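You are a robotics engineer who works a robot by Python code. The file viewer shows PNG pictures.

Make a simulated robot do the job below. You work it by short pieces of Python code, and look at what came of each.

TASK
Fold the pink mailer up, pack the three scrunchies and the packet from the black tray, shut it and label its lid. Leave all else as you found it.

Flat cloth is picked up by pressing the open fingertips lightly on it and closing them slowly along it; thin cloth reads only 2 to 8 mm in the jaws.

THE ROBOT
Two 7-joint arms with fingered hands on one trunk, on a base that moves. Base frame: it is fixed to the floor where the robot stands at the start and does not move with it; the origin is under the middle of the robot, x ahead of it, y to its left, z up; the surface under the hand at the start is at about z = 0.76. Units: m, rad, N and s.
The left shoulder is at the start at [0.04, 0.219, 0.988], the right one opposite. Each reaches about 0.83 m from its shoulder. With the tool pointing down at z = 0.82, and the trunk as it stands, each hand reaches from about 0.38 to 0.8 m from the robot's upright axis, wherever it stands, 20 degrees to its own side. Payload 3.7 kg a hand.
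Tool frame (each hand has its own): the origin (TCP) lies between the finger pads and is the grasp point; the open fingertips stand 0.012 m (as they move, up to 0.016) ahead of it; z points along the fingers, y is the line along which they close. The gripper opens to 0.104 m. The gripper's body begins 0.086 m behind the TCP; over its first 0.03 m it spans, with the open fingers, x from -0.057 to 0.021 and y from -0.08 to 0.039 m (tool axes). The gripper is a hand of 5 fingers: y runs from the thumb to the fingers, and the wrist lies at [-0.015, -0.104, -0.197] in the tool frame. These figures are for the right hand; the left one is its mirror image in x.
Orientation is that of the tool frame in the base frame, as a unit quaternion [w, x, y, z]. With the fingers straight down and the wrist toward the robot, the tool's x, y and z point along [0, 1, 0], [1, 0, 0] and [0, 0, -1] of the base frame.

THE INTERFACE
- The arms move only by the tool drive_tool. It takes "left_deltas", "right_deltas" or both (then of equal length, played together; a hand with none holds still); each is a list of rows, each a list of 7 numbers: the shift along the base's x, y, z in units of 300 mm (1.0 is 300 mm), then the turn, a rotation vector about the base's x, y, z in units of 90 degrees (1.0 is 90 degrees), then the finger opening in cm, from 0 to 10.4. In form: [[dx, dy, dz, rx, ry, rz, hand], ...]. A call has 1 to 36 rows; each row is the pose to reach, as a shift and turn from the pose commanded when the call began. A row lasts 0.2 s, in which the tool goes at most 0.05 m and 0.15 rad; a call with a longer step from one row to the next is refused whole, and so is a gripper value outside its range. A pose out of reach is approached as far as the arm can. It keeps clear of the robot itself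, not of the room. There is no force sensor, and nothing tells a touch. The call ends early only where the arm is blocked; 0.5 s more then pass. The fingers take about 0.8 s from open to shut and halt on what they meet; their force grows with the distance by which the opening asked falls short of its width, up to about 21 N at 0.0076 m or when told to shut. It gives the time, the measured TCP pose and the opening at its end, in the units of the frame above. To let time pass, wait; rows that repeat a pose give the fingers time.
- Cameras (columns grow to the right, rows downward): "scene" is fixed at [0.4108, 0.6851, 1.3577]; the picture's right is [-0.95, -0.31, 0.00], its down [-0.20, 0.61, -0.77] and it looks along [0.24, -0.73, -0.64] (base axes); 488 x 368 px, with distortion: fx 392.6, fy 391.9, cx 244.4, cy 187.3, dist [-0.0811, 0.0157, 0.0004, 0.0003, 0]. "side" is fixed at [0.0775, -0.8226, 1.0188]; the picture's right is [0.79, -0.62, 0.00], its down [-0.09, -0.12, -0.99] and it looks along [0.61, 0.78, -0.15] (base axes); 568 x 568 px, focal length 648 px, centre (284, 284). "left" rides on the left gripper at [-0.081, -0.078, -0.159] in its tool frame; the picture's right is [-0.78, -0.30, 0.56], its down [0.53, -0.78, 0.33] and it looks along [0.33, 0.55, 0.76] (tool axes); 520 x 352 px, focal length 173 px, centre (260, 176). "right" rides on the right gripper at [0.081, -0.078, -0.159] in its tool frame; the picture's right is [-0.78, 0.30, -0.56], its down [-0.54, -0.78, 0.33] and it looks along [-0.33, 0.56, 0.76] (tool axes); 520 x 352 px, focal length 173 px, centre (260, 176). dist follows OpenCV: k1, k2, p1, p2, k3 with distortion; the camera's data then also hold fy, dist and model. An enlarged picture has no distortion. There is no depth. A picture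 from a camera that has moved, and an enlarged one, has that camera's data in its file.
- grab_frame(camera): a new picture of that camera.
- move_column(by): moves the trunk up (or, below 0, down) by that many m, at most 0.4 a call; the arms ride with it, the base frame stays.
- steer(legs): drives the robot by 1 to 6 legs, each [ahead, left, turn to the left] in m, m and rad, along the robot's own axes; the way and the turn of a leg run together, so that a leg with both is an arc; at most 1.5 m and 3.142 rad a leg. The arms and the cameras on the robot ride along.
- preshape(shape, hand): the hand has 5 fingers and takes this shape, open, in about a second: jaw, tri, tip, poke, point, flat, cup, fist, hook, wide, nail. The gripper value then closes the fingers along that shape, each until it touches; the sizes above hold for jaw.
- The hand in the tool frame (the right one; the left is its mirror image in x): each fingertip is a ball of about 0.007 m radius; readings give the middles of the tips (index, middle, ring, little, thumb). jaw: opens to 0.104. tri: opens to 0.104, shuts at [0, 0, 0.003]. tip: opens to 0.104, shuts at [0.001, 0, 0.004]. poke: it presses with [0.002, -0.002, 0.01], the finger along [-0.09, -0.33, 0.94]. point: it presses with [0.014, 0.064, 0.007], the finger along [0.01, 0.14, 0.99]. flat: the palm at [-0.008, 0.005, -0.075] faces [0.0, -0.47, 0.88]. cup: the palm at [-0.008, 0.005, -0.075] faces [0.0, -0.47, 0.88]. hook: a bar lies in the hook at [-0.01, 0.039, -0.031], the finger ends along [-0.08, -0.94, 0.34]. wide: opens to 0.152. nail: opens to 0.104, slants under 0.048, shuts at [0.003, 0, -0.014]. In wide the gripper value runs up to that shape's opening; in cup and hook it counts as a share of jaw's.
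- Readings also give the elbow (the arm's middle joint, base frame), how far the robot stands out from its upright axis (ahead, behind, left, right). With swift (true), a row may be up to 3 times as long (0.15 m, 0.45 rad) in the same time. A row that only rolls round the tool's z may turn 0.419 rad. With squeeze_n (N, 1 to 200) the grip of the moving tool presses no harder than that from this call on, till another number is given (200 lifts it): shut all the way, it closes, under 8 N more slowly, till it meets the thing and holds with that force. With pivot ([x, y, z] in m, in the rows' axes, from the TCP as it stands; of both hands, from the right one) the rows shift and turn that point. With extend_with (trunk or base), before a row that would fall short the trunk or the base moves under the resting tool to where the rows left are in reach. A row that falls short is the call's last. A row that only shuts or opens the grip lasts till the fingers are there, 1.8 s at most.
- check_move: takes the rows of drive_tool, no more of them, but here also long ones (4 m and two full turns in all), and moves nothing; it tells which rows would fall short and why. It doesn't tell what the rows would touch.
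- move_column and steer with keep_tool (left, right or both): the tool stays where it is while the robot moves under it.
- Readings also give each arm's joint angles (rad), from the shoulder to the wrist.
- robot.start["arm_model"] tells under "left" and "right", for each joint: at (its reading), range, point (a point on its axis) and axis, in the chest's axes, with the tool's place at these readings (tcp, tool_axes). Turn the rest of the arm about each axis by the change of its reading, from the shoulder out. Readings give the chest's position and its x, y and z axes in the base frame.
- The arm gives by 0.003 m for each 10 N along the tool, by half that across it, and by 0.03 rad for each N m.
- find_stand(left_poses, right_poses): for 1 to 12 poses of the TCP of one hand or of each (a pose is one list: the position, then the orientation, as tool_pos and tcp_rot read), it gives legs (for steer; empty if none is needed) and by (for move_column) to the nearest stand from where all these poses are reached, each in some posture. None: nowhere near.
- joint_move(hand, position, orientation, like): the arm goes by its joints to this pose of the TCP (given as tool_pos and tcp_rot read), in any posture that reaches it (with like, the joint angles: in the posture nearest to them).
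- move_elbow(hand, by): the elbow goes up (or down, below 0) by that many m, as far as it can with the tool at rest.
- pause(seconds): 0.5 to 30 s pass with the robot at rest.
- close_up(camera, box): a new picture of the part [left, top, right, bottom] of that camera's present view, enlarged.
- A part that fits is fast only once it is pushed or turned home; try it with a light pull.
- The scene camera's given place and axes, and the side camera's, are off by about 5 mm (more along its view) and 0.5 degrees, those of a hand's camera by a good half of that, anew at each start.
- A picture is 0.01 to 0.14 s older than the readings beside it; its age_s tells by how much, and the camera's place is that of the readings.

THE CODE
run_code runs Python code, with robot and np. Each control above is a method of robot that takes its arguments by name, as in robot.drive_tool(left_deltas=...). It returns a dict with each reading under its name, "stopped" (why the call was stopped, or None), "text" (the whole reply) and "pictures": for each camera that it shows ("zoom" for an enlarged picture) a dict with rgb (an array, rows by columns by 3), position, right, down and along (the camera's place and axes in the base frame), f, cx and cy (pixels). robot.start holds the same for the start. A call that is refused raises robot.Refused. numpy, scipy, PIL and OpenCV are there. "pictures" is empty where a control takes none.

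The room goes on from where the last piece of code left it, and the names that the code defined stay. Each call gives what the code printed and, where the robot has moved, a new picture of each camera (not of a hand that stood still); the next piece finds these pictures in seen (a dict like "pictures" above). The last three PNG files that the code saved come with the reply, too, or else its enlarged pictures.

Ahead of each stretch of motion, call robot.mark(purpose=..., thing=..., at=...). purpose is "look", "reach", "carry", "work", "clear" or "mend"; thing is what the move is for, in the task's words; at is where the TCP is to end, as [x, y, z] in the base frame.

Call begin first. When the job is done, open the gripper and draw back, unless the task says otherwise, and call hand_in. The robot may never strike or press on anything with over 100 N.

Request:
begin()

```text
The code runs in /workdir/runs/start0.
t: 0.0
left_tool_pos: [0.3902, 0.2905, 0.9422]
left_tcp_rot: [0.0, 0.707, 0.707, 0.001]
left_width: 0.1036
left_shape: jaw
left_fingertips: [[-0.0049, 0.0582, 0.0029], [0.0112, 0.0587, 0.0039], [0.0278, 0.0604, -0.001], [0.0436, 0.057, -0.019], [0.0, -0.0581, 0.0019]]
left_joint angles: [1.152, 1.096, -0.412, 2.244, 1.323, -1.932, 0.841]
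left_elbow: [0.1835, 0.4985, 0.9441]
right_tool_pos: [0.545, -0.1429, 0.9818]
right_tcp_rot: [-0.001, 0.707, 0.707, -0.001]
right_width: 0.1034
right_shape: jaw
right_fingertips: [[0.0057, 0.0582, 0.0032], [-0.0117, 0.0588, 0.0039], [-0.0282, 0.0586, -0.0005], [-0.0429, 0.0576, -0.0184], [-0.0002, -0.059, 0.0022]]
right_joint angles: [1.702, 0.581, -1.115, 1.634, -1.99, 1.737, -2.224]
right_elbow: [0.3094, -0.3737, 1.0323]
trunk travel left (down, up): [-0.225, 0.246]
robot x, y, heading: [0.0001, -0.0018, -0.005]
stands out: [0.621, 0.428, 0.577, 0.454]
chest position: [0.0013, 0.002, 0.9871]
chest axes: [[1.0, 0.0, -0.0013], [0.0, 1.0, -0.0008], [0.0013, 0.0008, 1.0]]
at 0 s; pictures: scene, right, left, side
```

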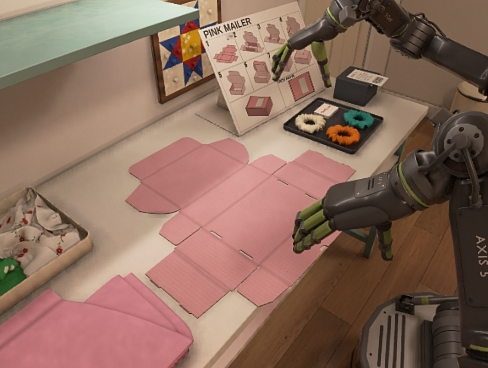

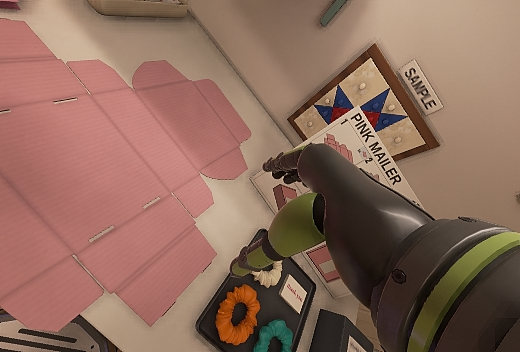

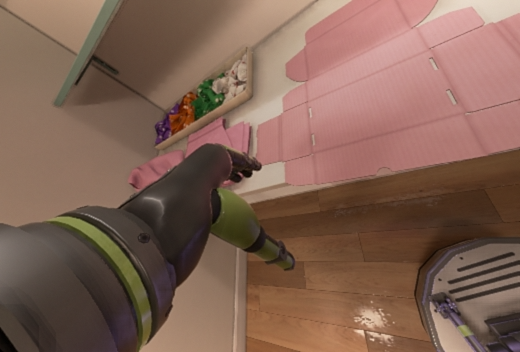

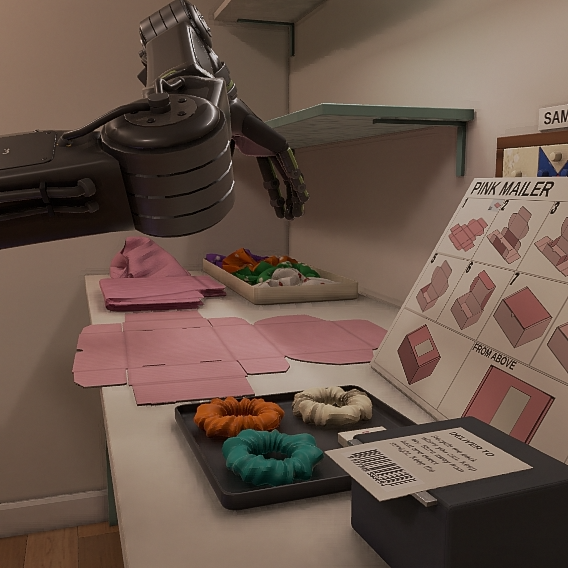

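```python
from PIL import Image
def save(rgb,name):
    Image.fromarray(np.asarray(rgb).astype(np.uint8)).save(name)
def zoom(cam,box,name):
    r=robot.close_up(camera=cam,box=box)
    p=r['pictures']['zoom']; save(p['rgb'],name); return p
z1=zoom('scene',[195,0,345,140],'card_scene.png')
z2=zoom('side',[360,160,568,450],'card_side.png')
z3=zoom('right',[240,90,440,310],'card_right.png')
print(z1['rgb'].shape, z2['rgb'].shape)
print({k:v for k,v in z1.items() if k!='rgb'})
print(robot.start.keys())
print(robot.start['arm_model'])
```

```text
(372, 488, 3) (568, 568, 3)
{'position': array([0.4108, 0.6851, 1.3577]), 'right': array([-0.9505, -0.3108,  0.    ]), 'down': array([-0.1996,  0.6104, -0.7665]), 'along': array([ 0.2383, -0.7286, -0.6422]), 'f': 1009.7, 'cx': 176.3, 'cy': 494.3, 'age_s': 0.092}
dict_keys(['stopped', 'text', 't', 'left_tool_pos', 'left_tcp_rot', 'left_width', 'left_shape', 'left_fingertips', 'left_joint angles', 'left_elbow', 'right_tool_pos', 'right_tcp_rot', 'right_width', 'right_shape', 'right_fingertips', 'right_joint angles', 'right_elbow', 'trunk travel left (down, up)', 'robot x, y, heading', 'stands out', 'chest position', 'chest axes', 'pictures', 'arm_model'])
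{'left': {'at': [1.15262, 1.09659, -0.4112, 2.24432, 1.32366, -1.93208, 0.84055], 'range': [[-1.15192, 2.96706], [-0.40143, 2.56563], [-2.56563, 2.56563], [0.03491, 2.51327], [-2.86234, 2.86234], [-2.00713, 2.00713], [-3.00197, 3.00197]], 'point': [[0.0387, 0.1499, 0.0008], [0.0387, 0.2184, 0.0008], [0.0784, 0.303, -0.0167], [0.1851, 0.497, -0.0437], [0.2269, 0.4432, 0.0236], [0.2834, 0.3042, 0.1545], [0.3166, 0.3042, 0.1107]], 'axis': [[0.0, -1.0, -0.0008], [0.4048, -0.0007, 0.9144], [-0.4175, -0.8898, 0.1842], [0.5838, -0.418, -0.696], [-0.2838, 0.6981, -0.6573], [-0.5947, -0.6659, -0.4504], [-0.6033, -0.0007, 0.7975]], 'slides': [False, False, False, False, False, False, False], 'tcp': [0.3882, 0.2894, -0.0426], 'tool_axes': [[0.0009, 1.0, 0.0015], [1.0, -0.0009, 0.0018], [0.0018, 0.0015, -1.0]]}, 'right': {'at': [1.70187, 0.58154, -1.11509, 1.63415, -1.99002, 1.73713, -2.22355], 'range': [[-1.15192, 2.96706], [-0.40143, 2.56563], [-2.56563, 2.56563], [0.03491, 2.51327], [-2.86234, 2.86234], [-2.00713, 2.00713], [-3.00197, 3.00197]], 'point': [[0.0387, -0.1514, 0.0005], [0.0387, -0.2199, 0.0005], [0.1175, -0.2722, 0.0109], [0.3101, -0.3792, 0.0454], [0.3625, -0.3158, 0.0945], [0.4377, -0.1599, 0.1929], [0.4708, -0.1598, 0.149]], 'axis': [[0.0, -1.0, -0.0008], [0.132, 0.0008, -0.9912], [0.8283, -0.5494, 0.1099], [-0.3582, -0.3685, 0.8579], [0.3775, 0.7832, 0.494], [-0.6341, 0.6075, -0.4784], [0.603, 0.0011, -0.7978]], 'slides': [False, False, False, False, False, False, False], 'tcp': [0.5424, -0.1446, -0.0042], 'tool_axes': [[-0.0006, 1.0, 0.0009], [1.0, 0.0006, 0.0015], [0.0015, 0.0009, -1.0]]}}
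at 0 s; pictures: card_scene.png, card_side.png, card_right.png
```

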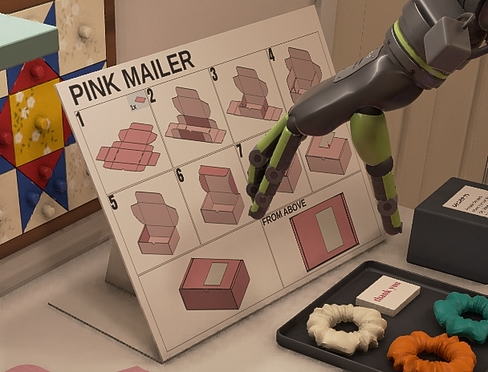

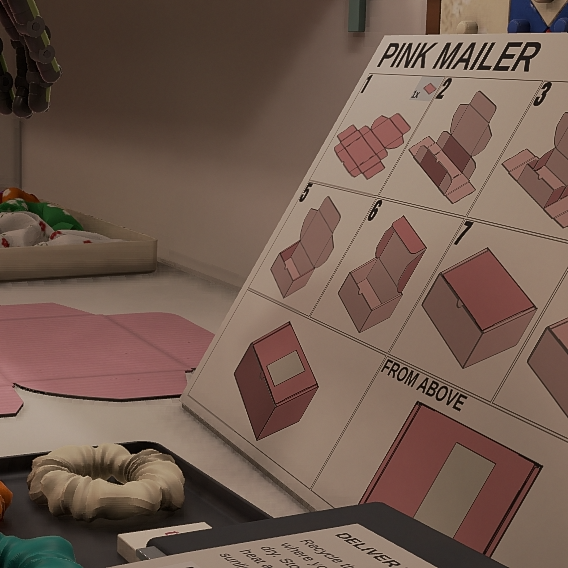

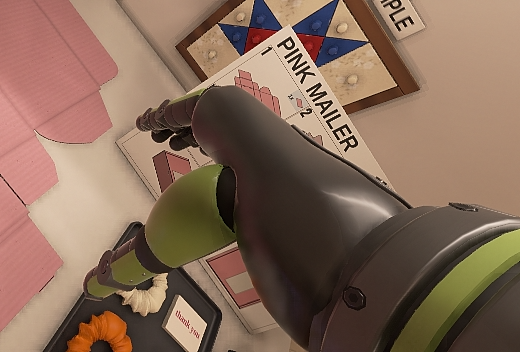

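```python
z1=zoom('side',[430,195,520,275],'a.png')
z2=zoom('side',[488,195,568,275],'b.png')
z3=zoom('side',[410,250,510,345],'c.png')
```

```text
at 0 s; pictures: a.png, b.png, c.png
```

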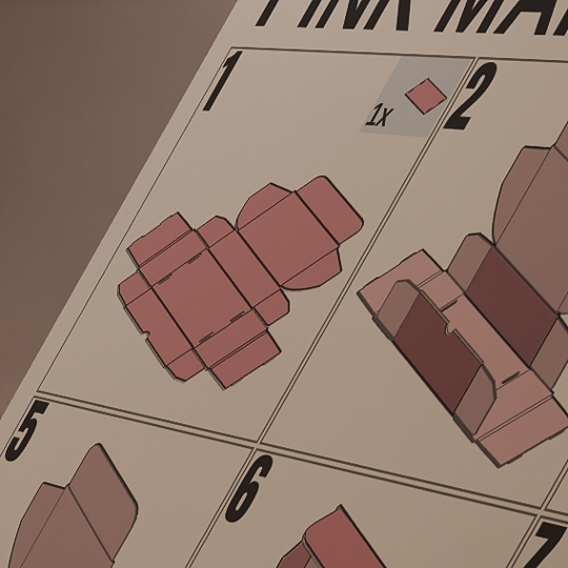

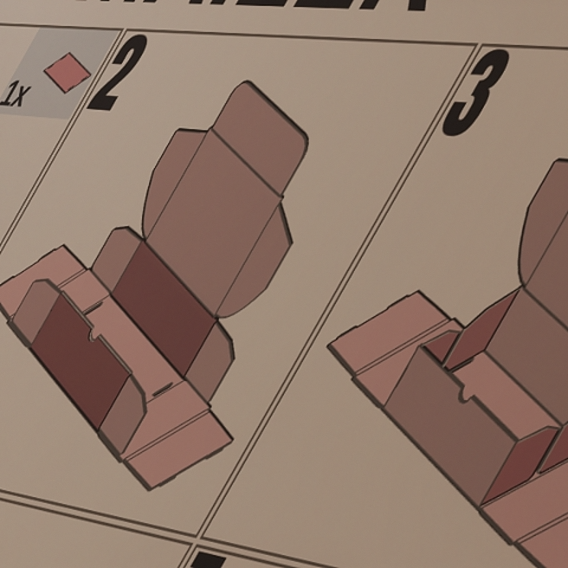

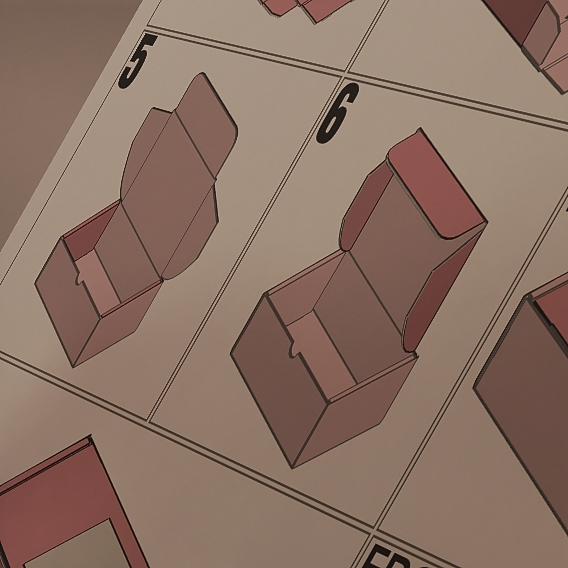

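```python
z1=zoom('scene',[205,20,275,73],'a.png')
z2=zoom('scene',[245,5,315,58],'b.png')
z3=zoom('scene',[235,55,325,122],'c.png')
```

```text
at 0 s; pictures: a.png, b.png, c.png
```

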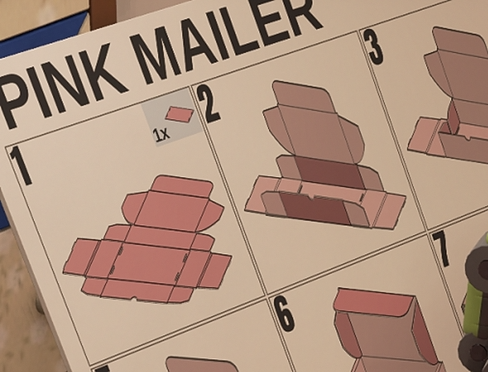

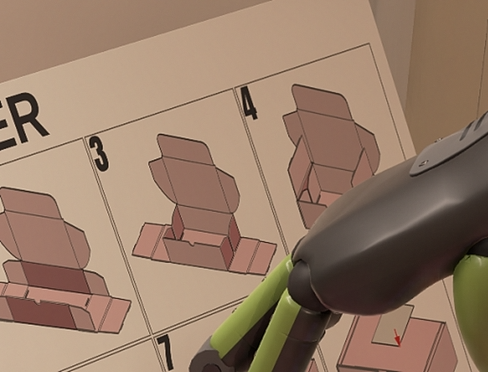

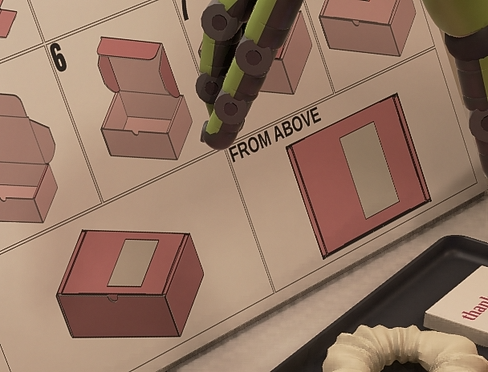

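```python
z1=zoom('scene',[115,125,365,325],'a.png')
z2=zoom('right',[0,10,270,345],'b.png')
z3=zoom('left',[240,0,520,200],'c.png')
```

```text
at 0 s; pictures: a.png, b.png, c.png
```

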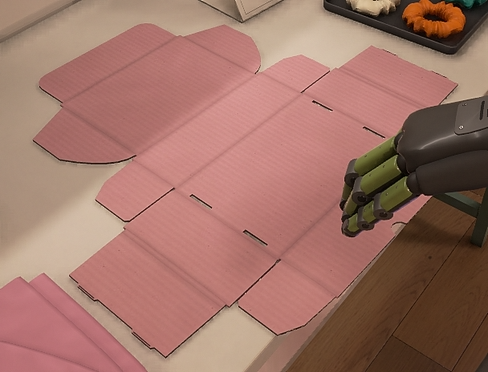

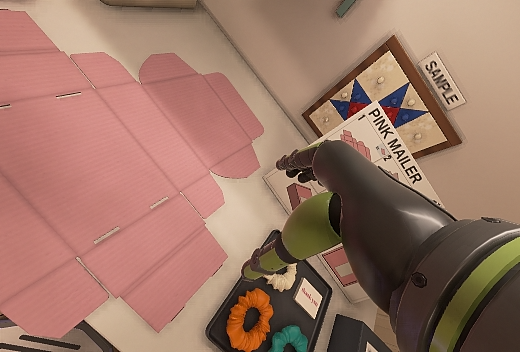

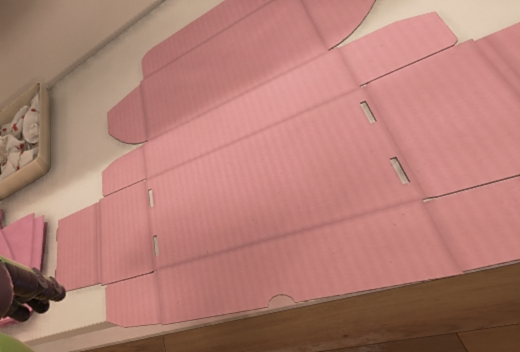

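```python
import cv2
from scipy.spatial.transform import Rotation as Rot
from PIL import ImageDraw
def proj(p,P):
    P=np.asarray(P,float); d=P-np.asarray(p['position'])
    x=d@np.asarray(p['right']); y=d@np.asarray(p['down']); z=d@np.asarray(p['along'])
    z=np.where(z<1e-4,np.nan,z)
    x=x/z;y=y/z
    if p.get('dist') is not None:
        k1,k2,p1,p2,k3=p['dist']; r2=x*x+y*y
        f=1+k1*r2+k2*r2**2+k3*r2**3
        x,y=x*f+2*p1*x*y+p2*(r2+2*x*x), y*f+p1*(r2+2*y*y)+2*p2*x*y
    return np.stack([p['cx']+p['f']*x,p['cy']+p.get('fy',p['f'])*y],-1)
def ray(p,uv):
    x=(uv[0]-p['cx'])/p['f']; y=(uv[1]-p['cy'])/p.get('fy',p['f'])
    if p.get('dist') is not None:
        K=np.eye(3); x,y=cv2.undistortPoints(np.array([[[x,y]]],float),K,np.array(p['dist'],float))[0,0]
    d=x*np.asarray(p['right'])+y*np.asarray(p['down'])+np.asarray(p['along'])
    return np.asarray(p['position'],float),d/np.linalg.norm(d)
def onz(p,uv,z):
    o,d=ray(p,uv); return o+d*(z-o[2])/d[2]
def tri(obs):
    A=np.zeros((3,3));b=np.zeros(3)
    R=[ray(p,uv) for p,uv in obs]
    for o,d in R:
        M=np.eye(3)-np.outer(d,d);A+=M;b+=M@o
    X=np.linalg.solve(A,b)
    return X,[float(np.linalg.norm(np.cross(X-o,d))) for o,d in R]
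def ortho(p,z,xr,yr,res=0.001,grid=0.05,name=None):
    # picture: up = +x, left = +y
    xs=np.arange(xr[1],xr[0],-res); ys=np.arange(yr[1],yr[0],-res)
    X,Y=np.meshgrid(xs,ys,indexing='ij')
    uv=proj(p,np.stack([X,Y,np.full_like(X,z)],-1)); uv=np.nan_to_num(uv,nan=-10).astype(np.float32)
    im=cv2.remap(np.asarray(p['rgb']).astype(np.uint8),uv[...,0]-0.5,uv[...,1]-0.5,cv2.INTER_CUBIC)
    I=Image.fromarray(im); D=ImageDraw.Draw(I)
    if grid:
        for x in np.arange(np.ceil(xr[0]/grid)*grid,xr[1],grid):
            r=(xr[1]-x)/res; D.text((0,r-5),'%.2f'%x,fill=(255,255,0))
            for y in np.arange(np.ceil(yr[0]/grid)*grid,yr[1],grid):
                c=(yr[1]-y)/res; D.line([c-3,r,c+3,r],fill=(0,0,255)); D.line([c,r-3,c,r+3],fill=(0,0,255))
        for y in np.arange(np.ceil(yr[0]/grid)*grid,yr[1],grid):
            c=(yr[1]-y)/res; D.text((c-12,0),'%.2f'%y,fill=(255,255,0))
    if name: I.save(name)
    return I
S=robot.start['pictures']
for k in S: print(k,{a:b for a,b in S[k].items() if a!='rgb'})
ortho(S['scene'],0.76,(0.25,1.0),(-0.6,0.6),name='a.png')
ortho(S['right'],0.76,(0.25,1.0),(-0.6,0.6),name='b.png')
ortho(S['left'],0.76,(0.25,1.0),(-0.6,0.6),name='c.png')
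```

```text
scene {'position': array([0.4108, 0.6851, 1.3577]), 'right': array([-0.9505, -0.3108,  0.    ]), 'down': array([-0.1996,  0.6104, -0.7665]), 'along': array([ 0.2383, -0.7286, -0.6422]), 'f': 392.6, 'cx': 244.4, 'cy': 187.3, 'fy': 391.9, 'dist': array([-0.0811,  0.0157,  0.0004,  0.0003,  0.    ]), 'model': 'radial', 'age_s': 0.092}
right {'position': array([ 0.4661, -0.0617,  1.1403]), 'right': array([ 0.2978, -0.7756,  0.5565]), 'down': array([-0.7761, -0.5363, -0.3318]), 'along': array([ 0.5558, -0.3332, -0.7617]), 'f': 172.7, 'cx': 260.0, 'cy': 176.0, 'age_s': 0.039}
left {'position': array([0.3123, 0.2103, 1.1026]), 'right': array([-0.2968, -0.7762, -0.5564]), 'down': array([-0.7772,  0.5348, -0.3316]), 'along': array([ 0.5549,  0.334 , -0.7619]), 'f': 172.7, 'cx': 260.0, 'cy': 176.0, 'age_s': 0.04}
side {'position': array([ 0.0775, -0.8226,  1.0188]), 'right': array([ 0.7877, -0.6161,  0.    ]), 'down': array([-0.0938, -0.1199, -0.9884]), 'along': array([ 0.6089,  0.7785, -0.1522]), 'f': 647.7, 'cx': 284.0, 'cy': 284.0, 'age_s': 0.105}
at 0 s; pictures: a.png, b.png, c.png
```

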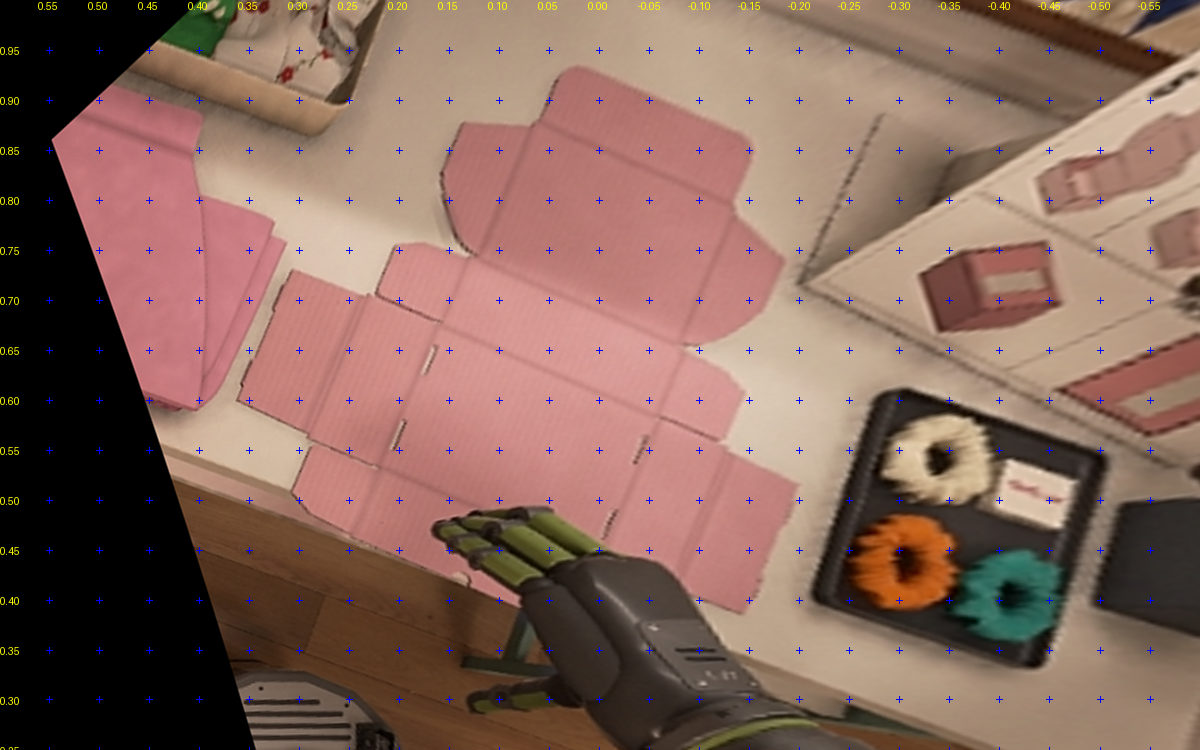

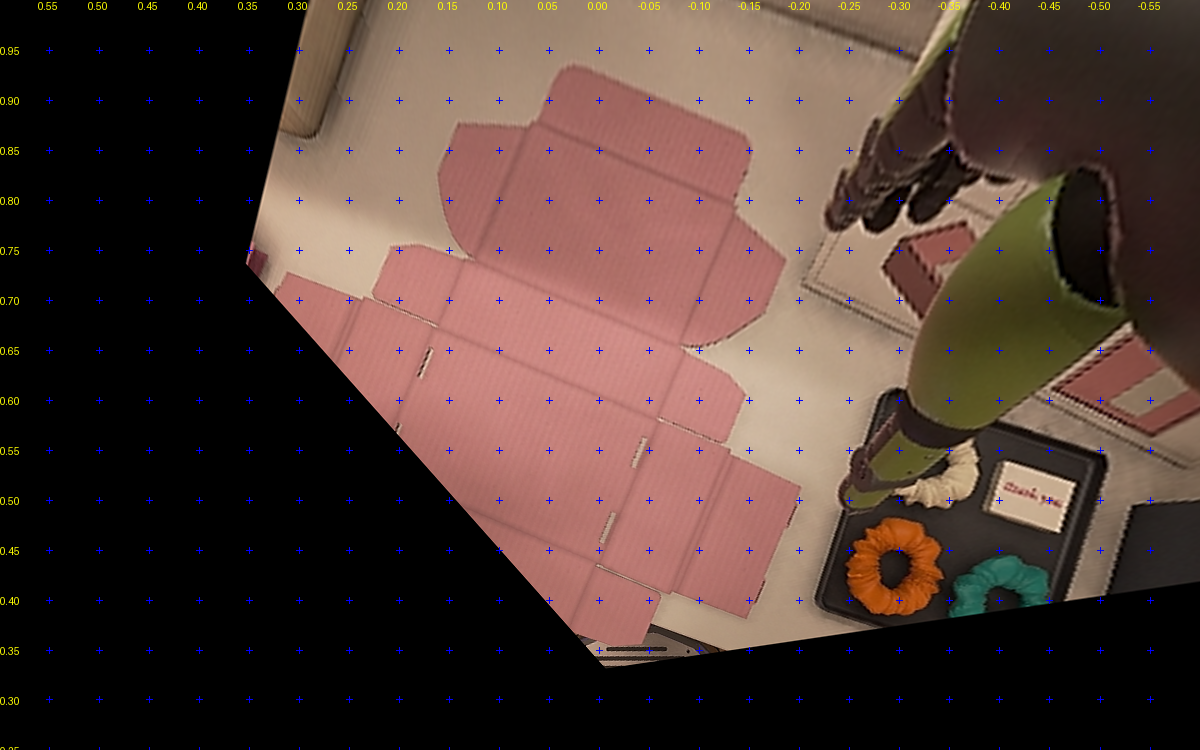

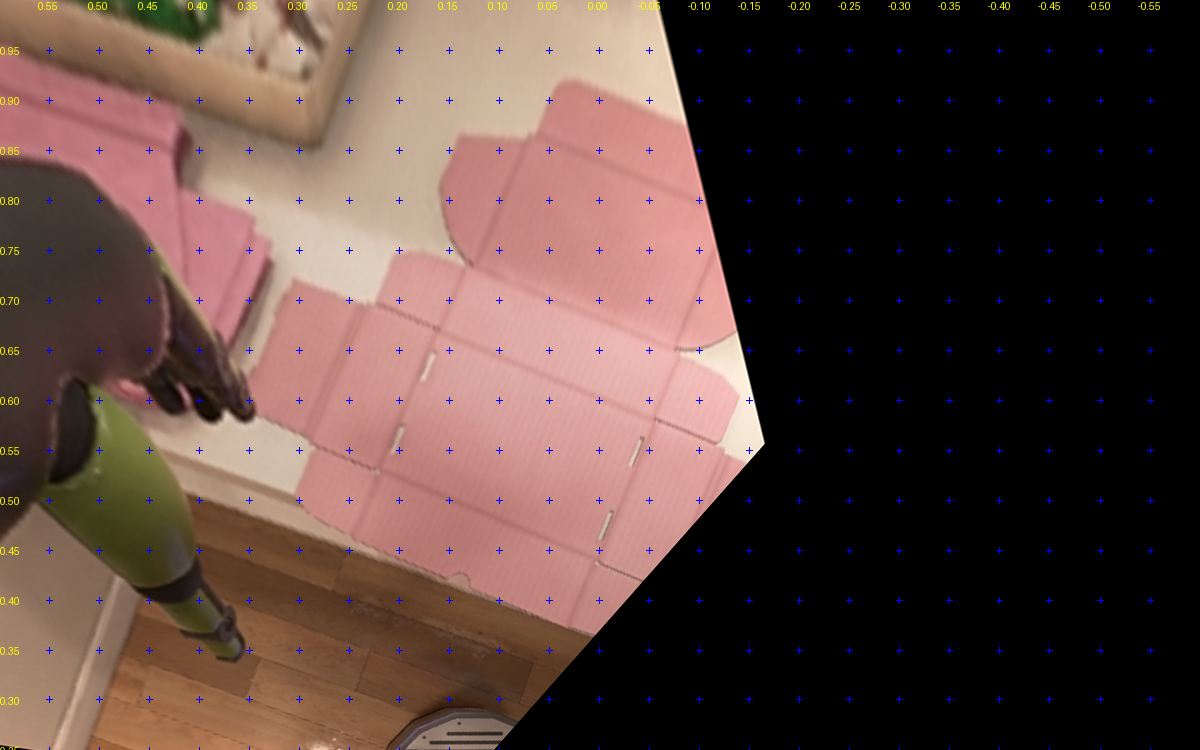

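```python
class Frame:
    def __init__(s,o,th): s.o=np.array([o[0],o[1],0.]); s.th=th; s.R=Rot.from_euler('z',th).as_matrix()
    def w(s,p): return np.asarray(p,float)@s.R.T+s.o
    def l(s,P): return (np.asarray(P,float)-s.o)@s.R
def mosaic(cam,F,z,ur,vr,res=0.0005,grid=0.05,name=None,tile=110,pics=None):
    us=np.arange(ur[1],ur[0],-res); vs=np.arange(vr[1],vr[0],-res)
    U,V=np.meshgrid(us,vs,indexing='ij')
    P=F.w(np.stack([U,V,np.full_like(U,z)],-1))
    if pics is None:
        p0=robot.grab_frame(camera=cam)['pictures'][cam]
        H,W=p0['rgb'].shape[:2]
        uv=proj(p0,P); ok=(uv[...,0]>=0)&(uv[...,0]<W)&(uv[...,1]>=0)&(uv[...,1]<H)
        x0,x1=uv[...,0][ok].min(),uv[...,0][ok].max(); y0,y1=uv[...,1][ok].min(),uv[...,1][ok].max()
        tw=tile; thh=tile*H/W
        pics=[p0]
        for y in np.arange(y0,y1,thh*0.9):
            for x in np.arange(x0,x1,tw*0.9):
                xx=min(x,W-tw);yy=min(y,H-thh)
                if not ((uv[...,0]>xx)&(uv[...,0]<xx+tw)&(uv[...,1]>yy)&(uv[...,1]<yy+thh)).any(): continue
                pics.append(robot.close_up(camera=cam,box=[int(xx),int(yy),int(xx+tw),int(yy+thh)])['pictures']['zoom'])
    out=np.zeros(U.shape+(3,),np.uint8)
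    for p in pics:
        uv=np.nan_to_num(proj(p,P),nan=-10).astype(np.float32); H,W=p['rgb'].shape[:2]
        ok=(uv[...,0]>=2)&(uv[...,0]<W-2)&(uv[...,1]>=2)&(uv[...,1]<H-2)
        im=cv2.remap(np.asarray(p['rgb']).astype(np.uint8),uv[...,0]-0.5,uv[...,1]-0.5,cv2.INTER_CUBIC)
        out[ok]=im[ok]
    I=Image.fromarray(out); D=ImageDraw.Draw(I)
    if grid:
        for x in np.arange(np.ceil(ur[0]/grid)*grid,ur[1],grid):
            r=(ur[1]-x)/res; D.text((0,r-5),'%.2f'%x,fill=(255,255,0))
            for y in np.arange(np.ceil(vr[0]/grid)*grid,vr[1],grid):
                c=(vr[1]-y)/res; D.line([c-3,r,c+3,r],fill=(0,0,255)); D.line([c,r-3,c,r+3],fill=(0,0,255))
        for y in np.arange(np.ceil(vr[0]/grid)*grid,vr[1],grid):
            c=(vr[1]-y)/res; D.text((c-12,0),'%.2f'%y,fill=(255,255,0))
    if name: I.save(name)
    return pics
B=Frame((0.556,0.081),np.radians(-22.6))
ps=mosaic('scene',B,0.76,(-0.2,0.4),(-0.35,0.35),name='a.png')
pr=mosaic('right',B,0.76,(-0.2,0.4),(-0.35,0.35),name='b.png')
pl=mosaic('left',B,0.76,(-0.2,0.4),(-0.35,0.35),name='c.png')
print(len(ps),len(pr),len(pl))
```

```text
17 20 12
at 0 s; pictures: a.png, b.png, c.png
```

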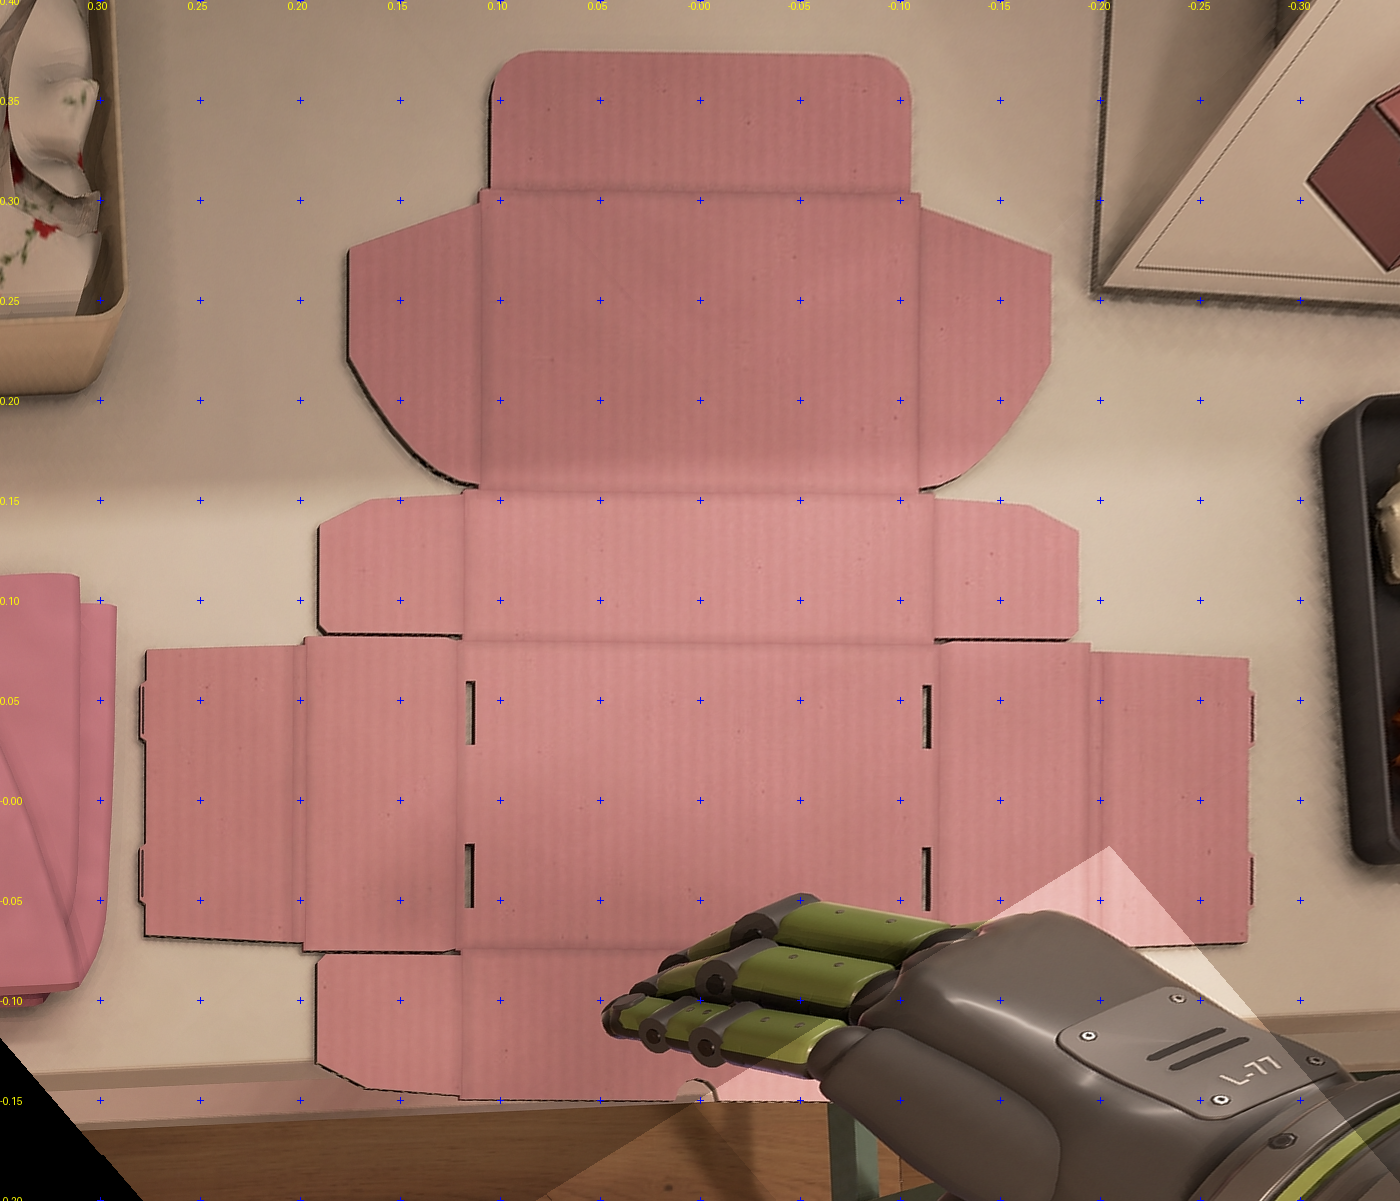

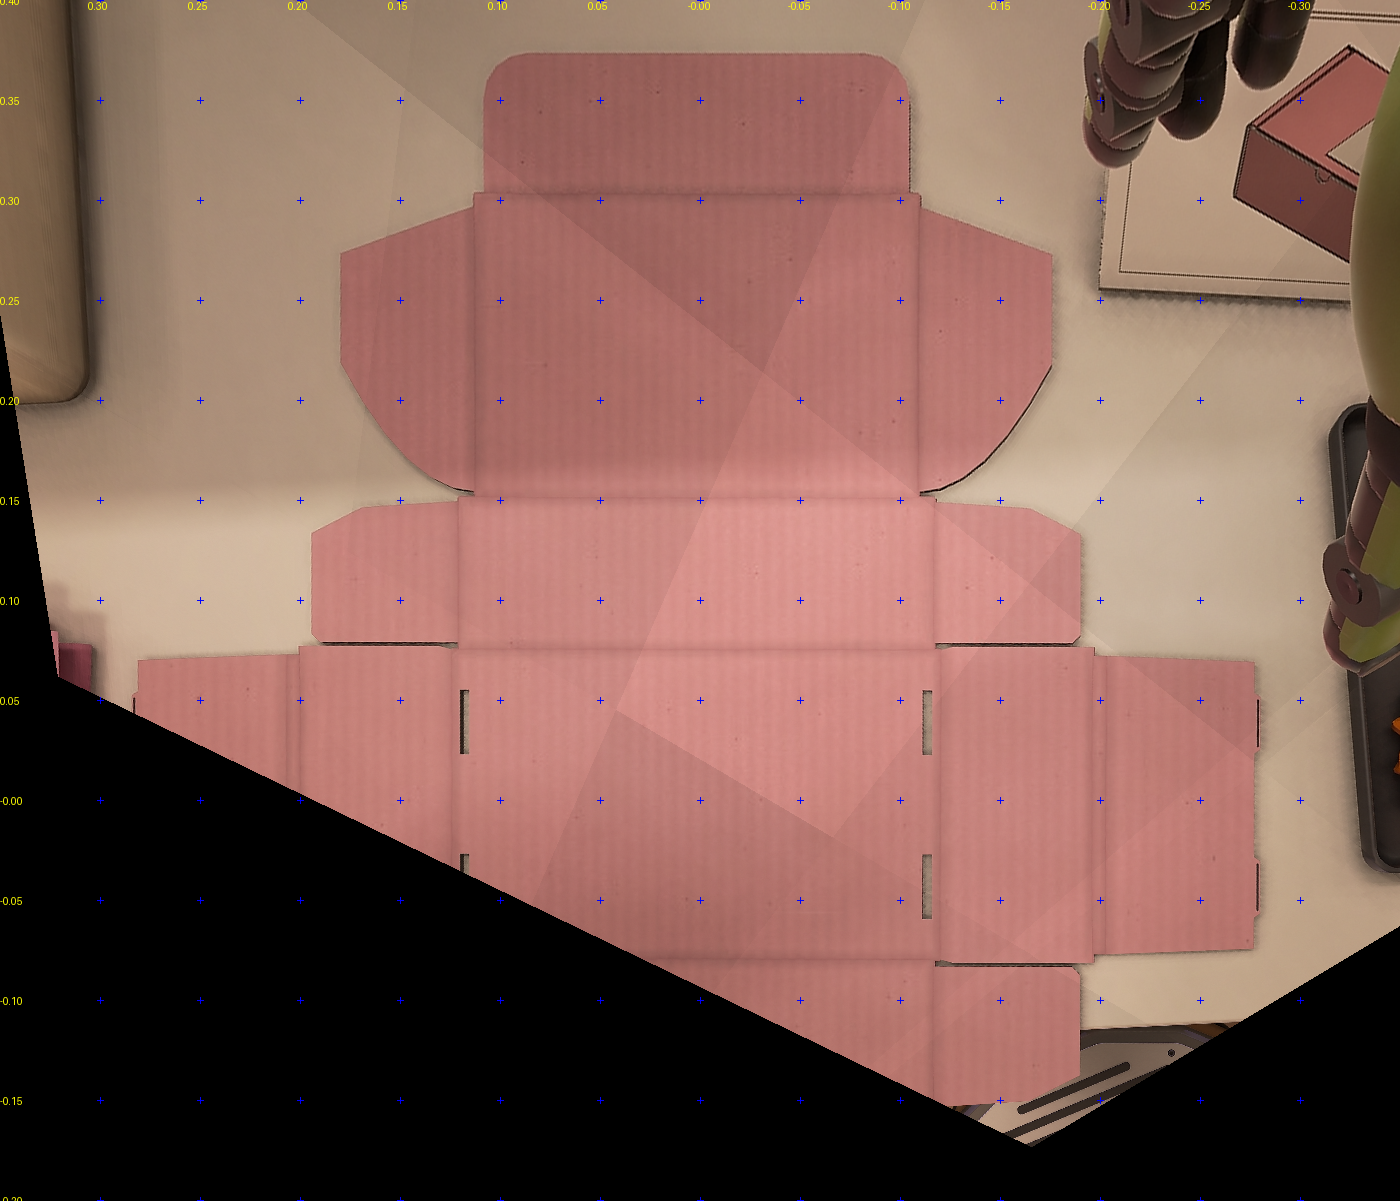

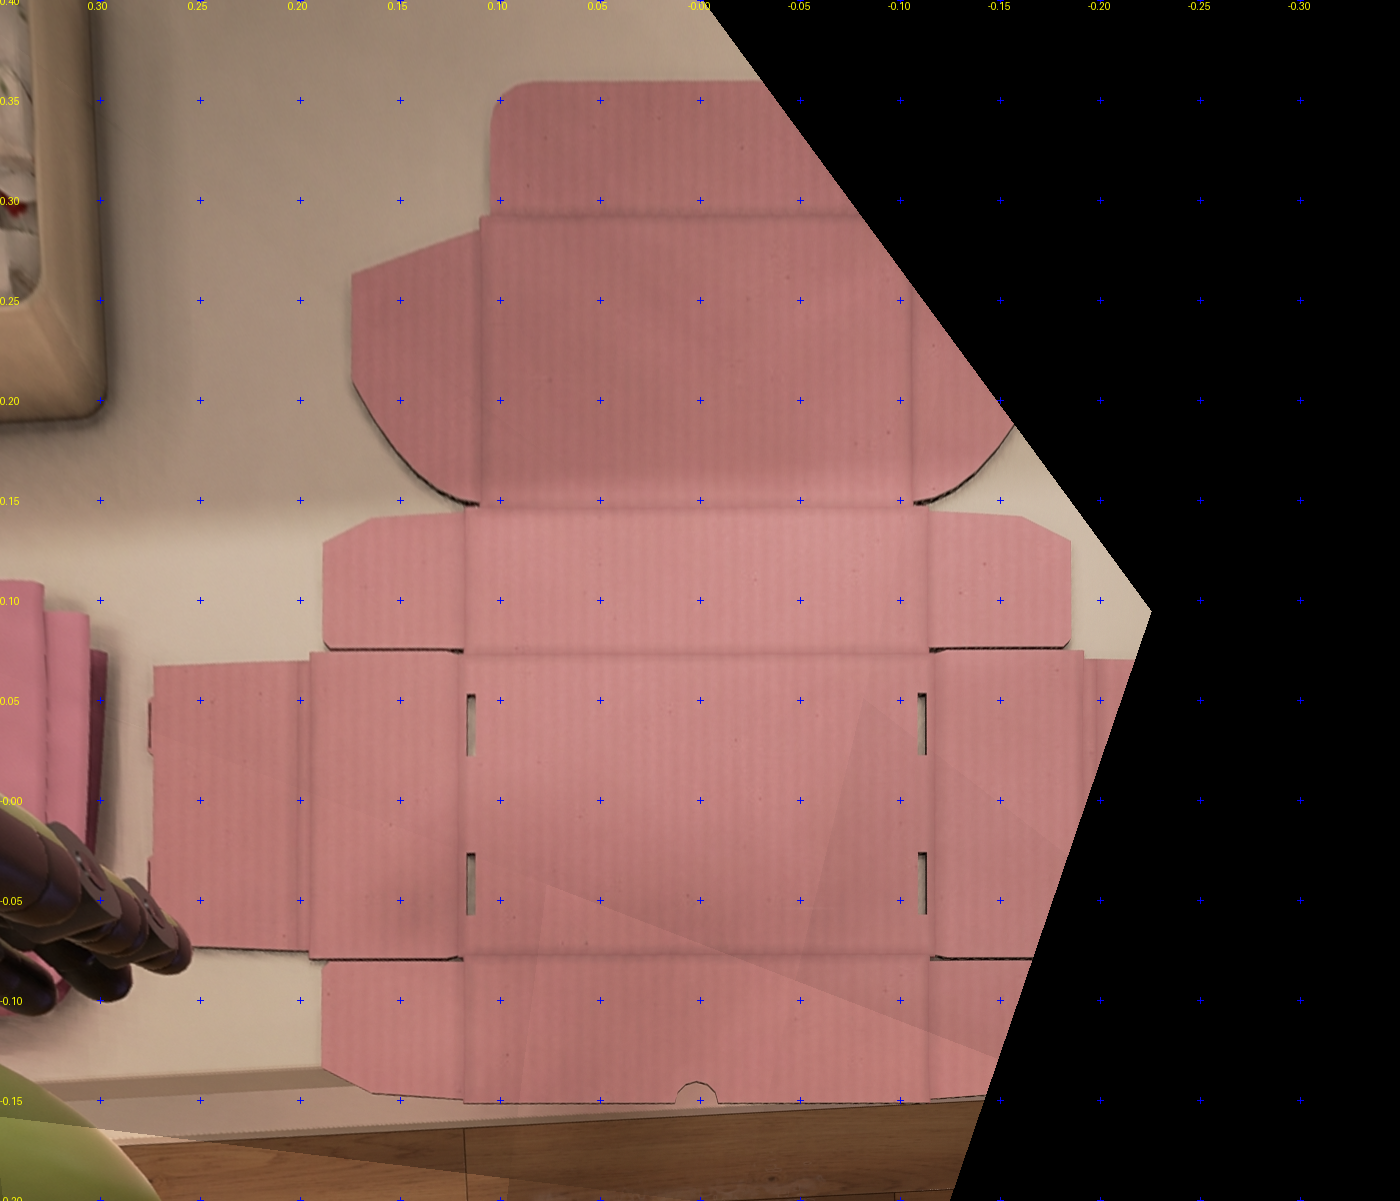

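```python
z1=zoom('side',[60,300,230,420],'a.png')
z2=zoom('side',[190,300,290,420],'b.png')
z3=zoom('side',[280,290,400,390],'c.png')
```

```text
at 0 s; pictures: a.png, b.png, c.png
```

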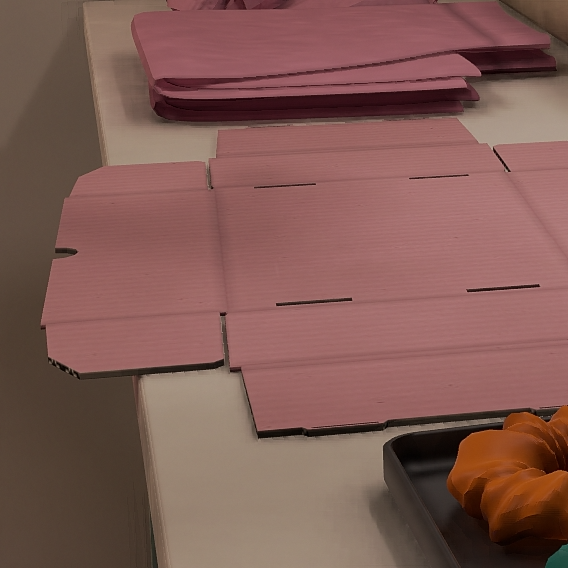

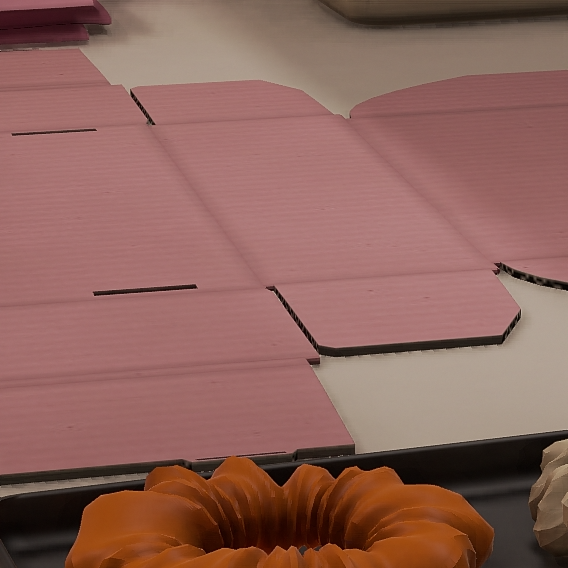

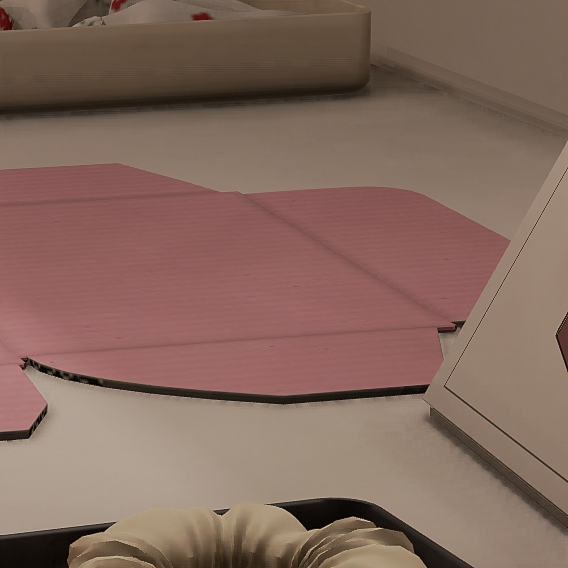

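```python
z1=zoom('side',[310,400,568,568],'a.png')
z2=zoom('scene',[275,55,405,160],'b.png')
z3=zoom('side',[210,110,330,230],'c.png')
```

```text
at 0 s; pictures: a.png, b.png, c.png
```

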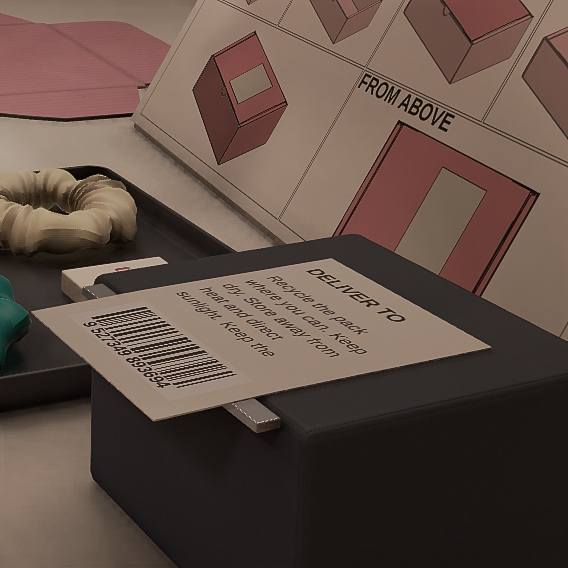

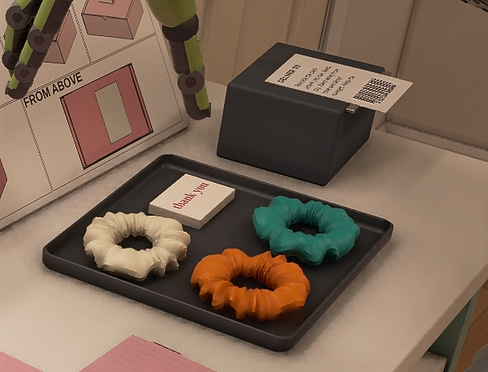

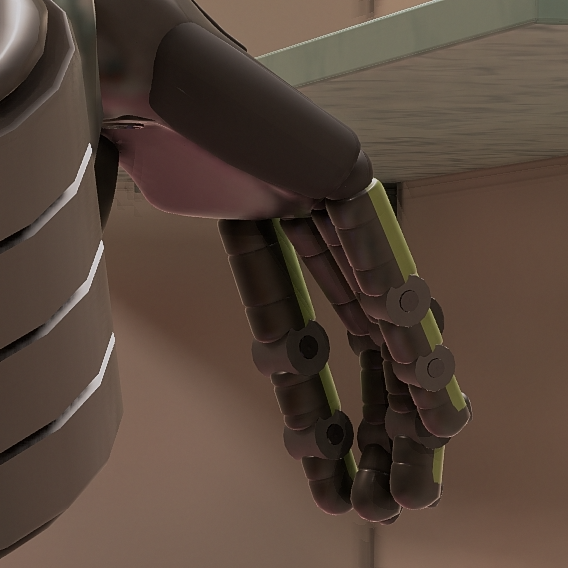

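```python
pd=mosaic('side',B,0.76,(-0.2,0.4),(-0.35,0.35),name='a.png',tile=95)
mosaic('scene',B,0.0,(-0.9,0.6),(-1.2,0.6),res=0.002,grid=0.1,name='b.png',pics=[S['scene']])
mosaic('left',B,0.0,(-0.9,0.6),(-1.0,1.0),res=0.002,grid=0.1,name='c.png',pics=[S['left']])
print(B.l([0,0,0]))
```

```text
[-0.48217696 -0.28844823  0.        ]
at 0 s; pictures: a.png, b.png, c.png
```

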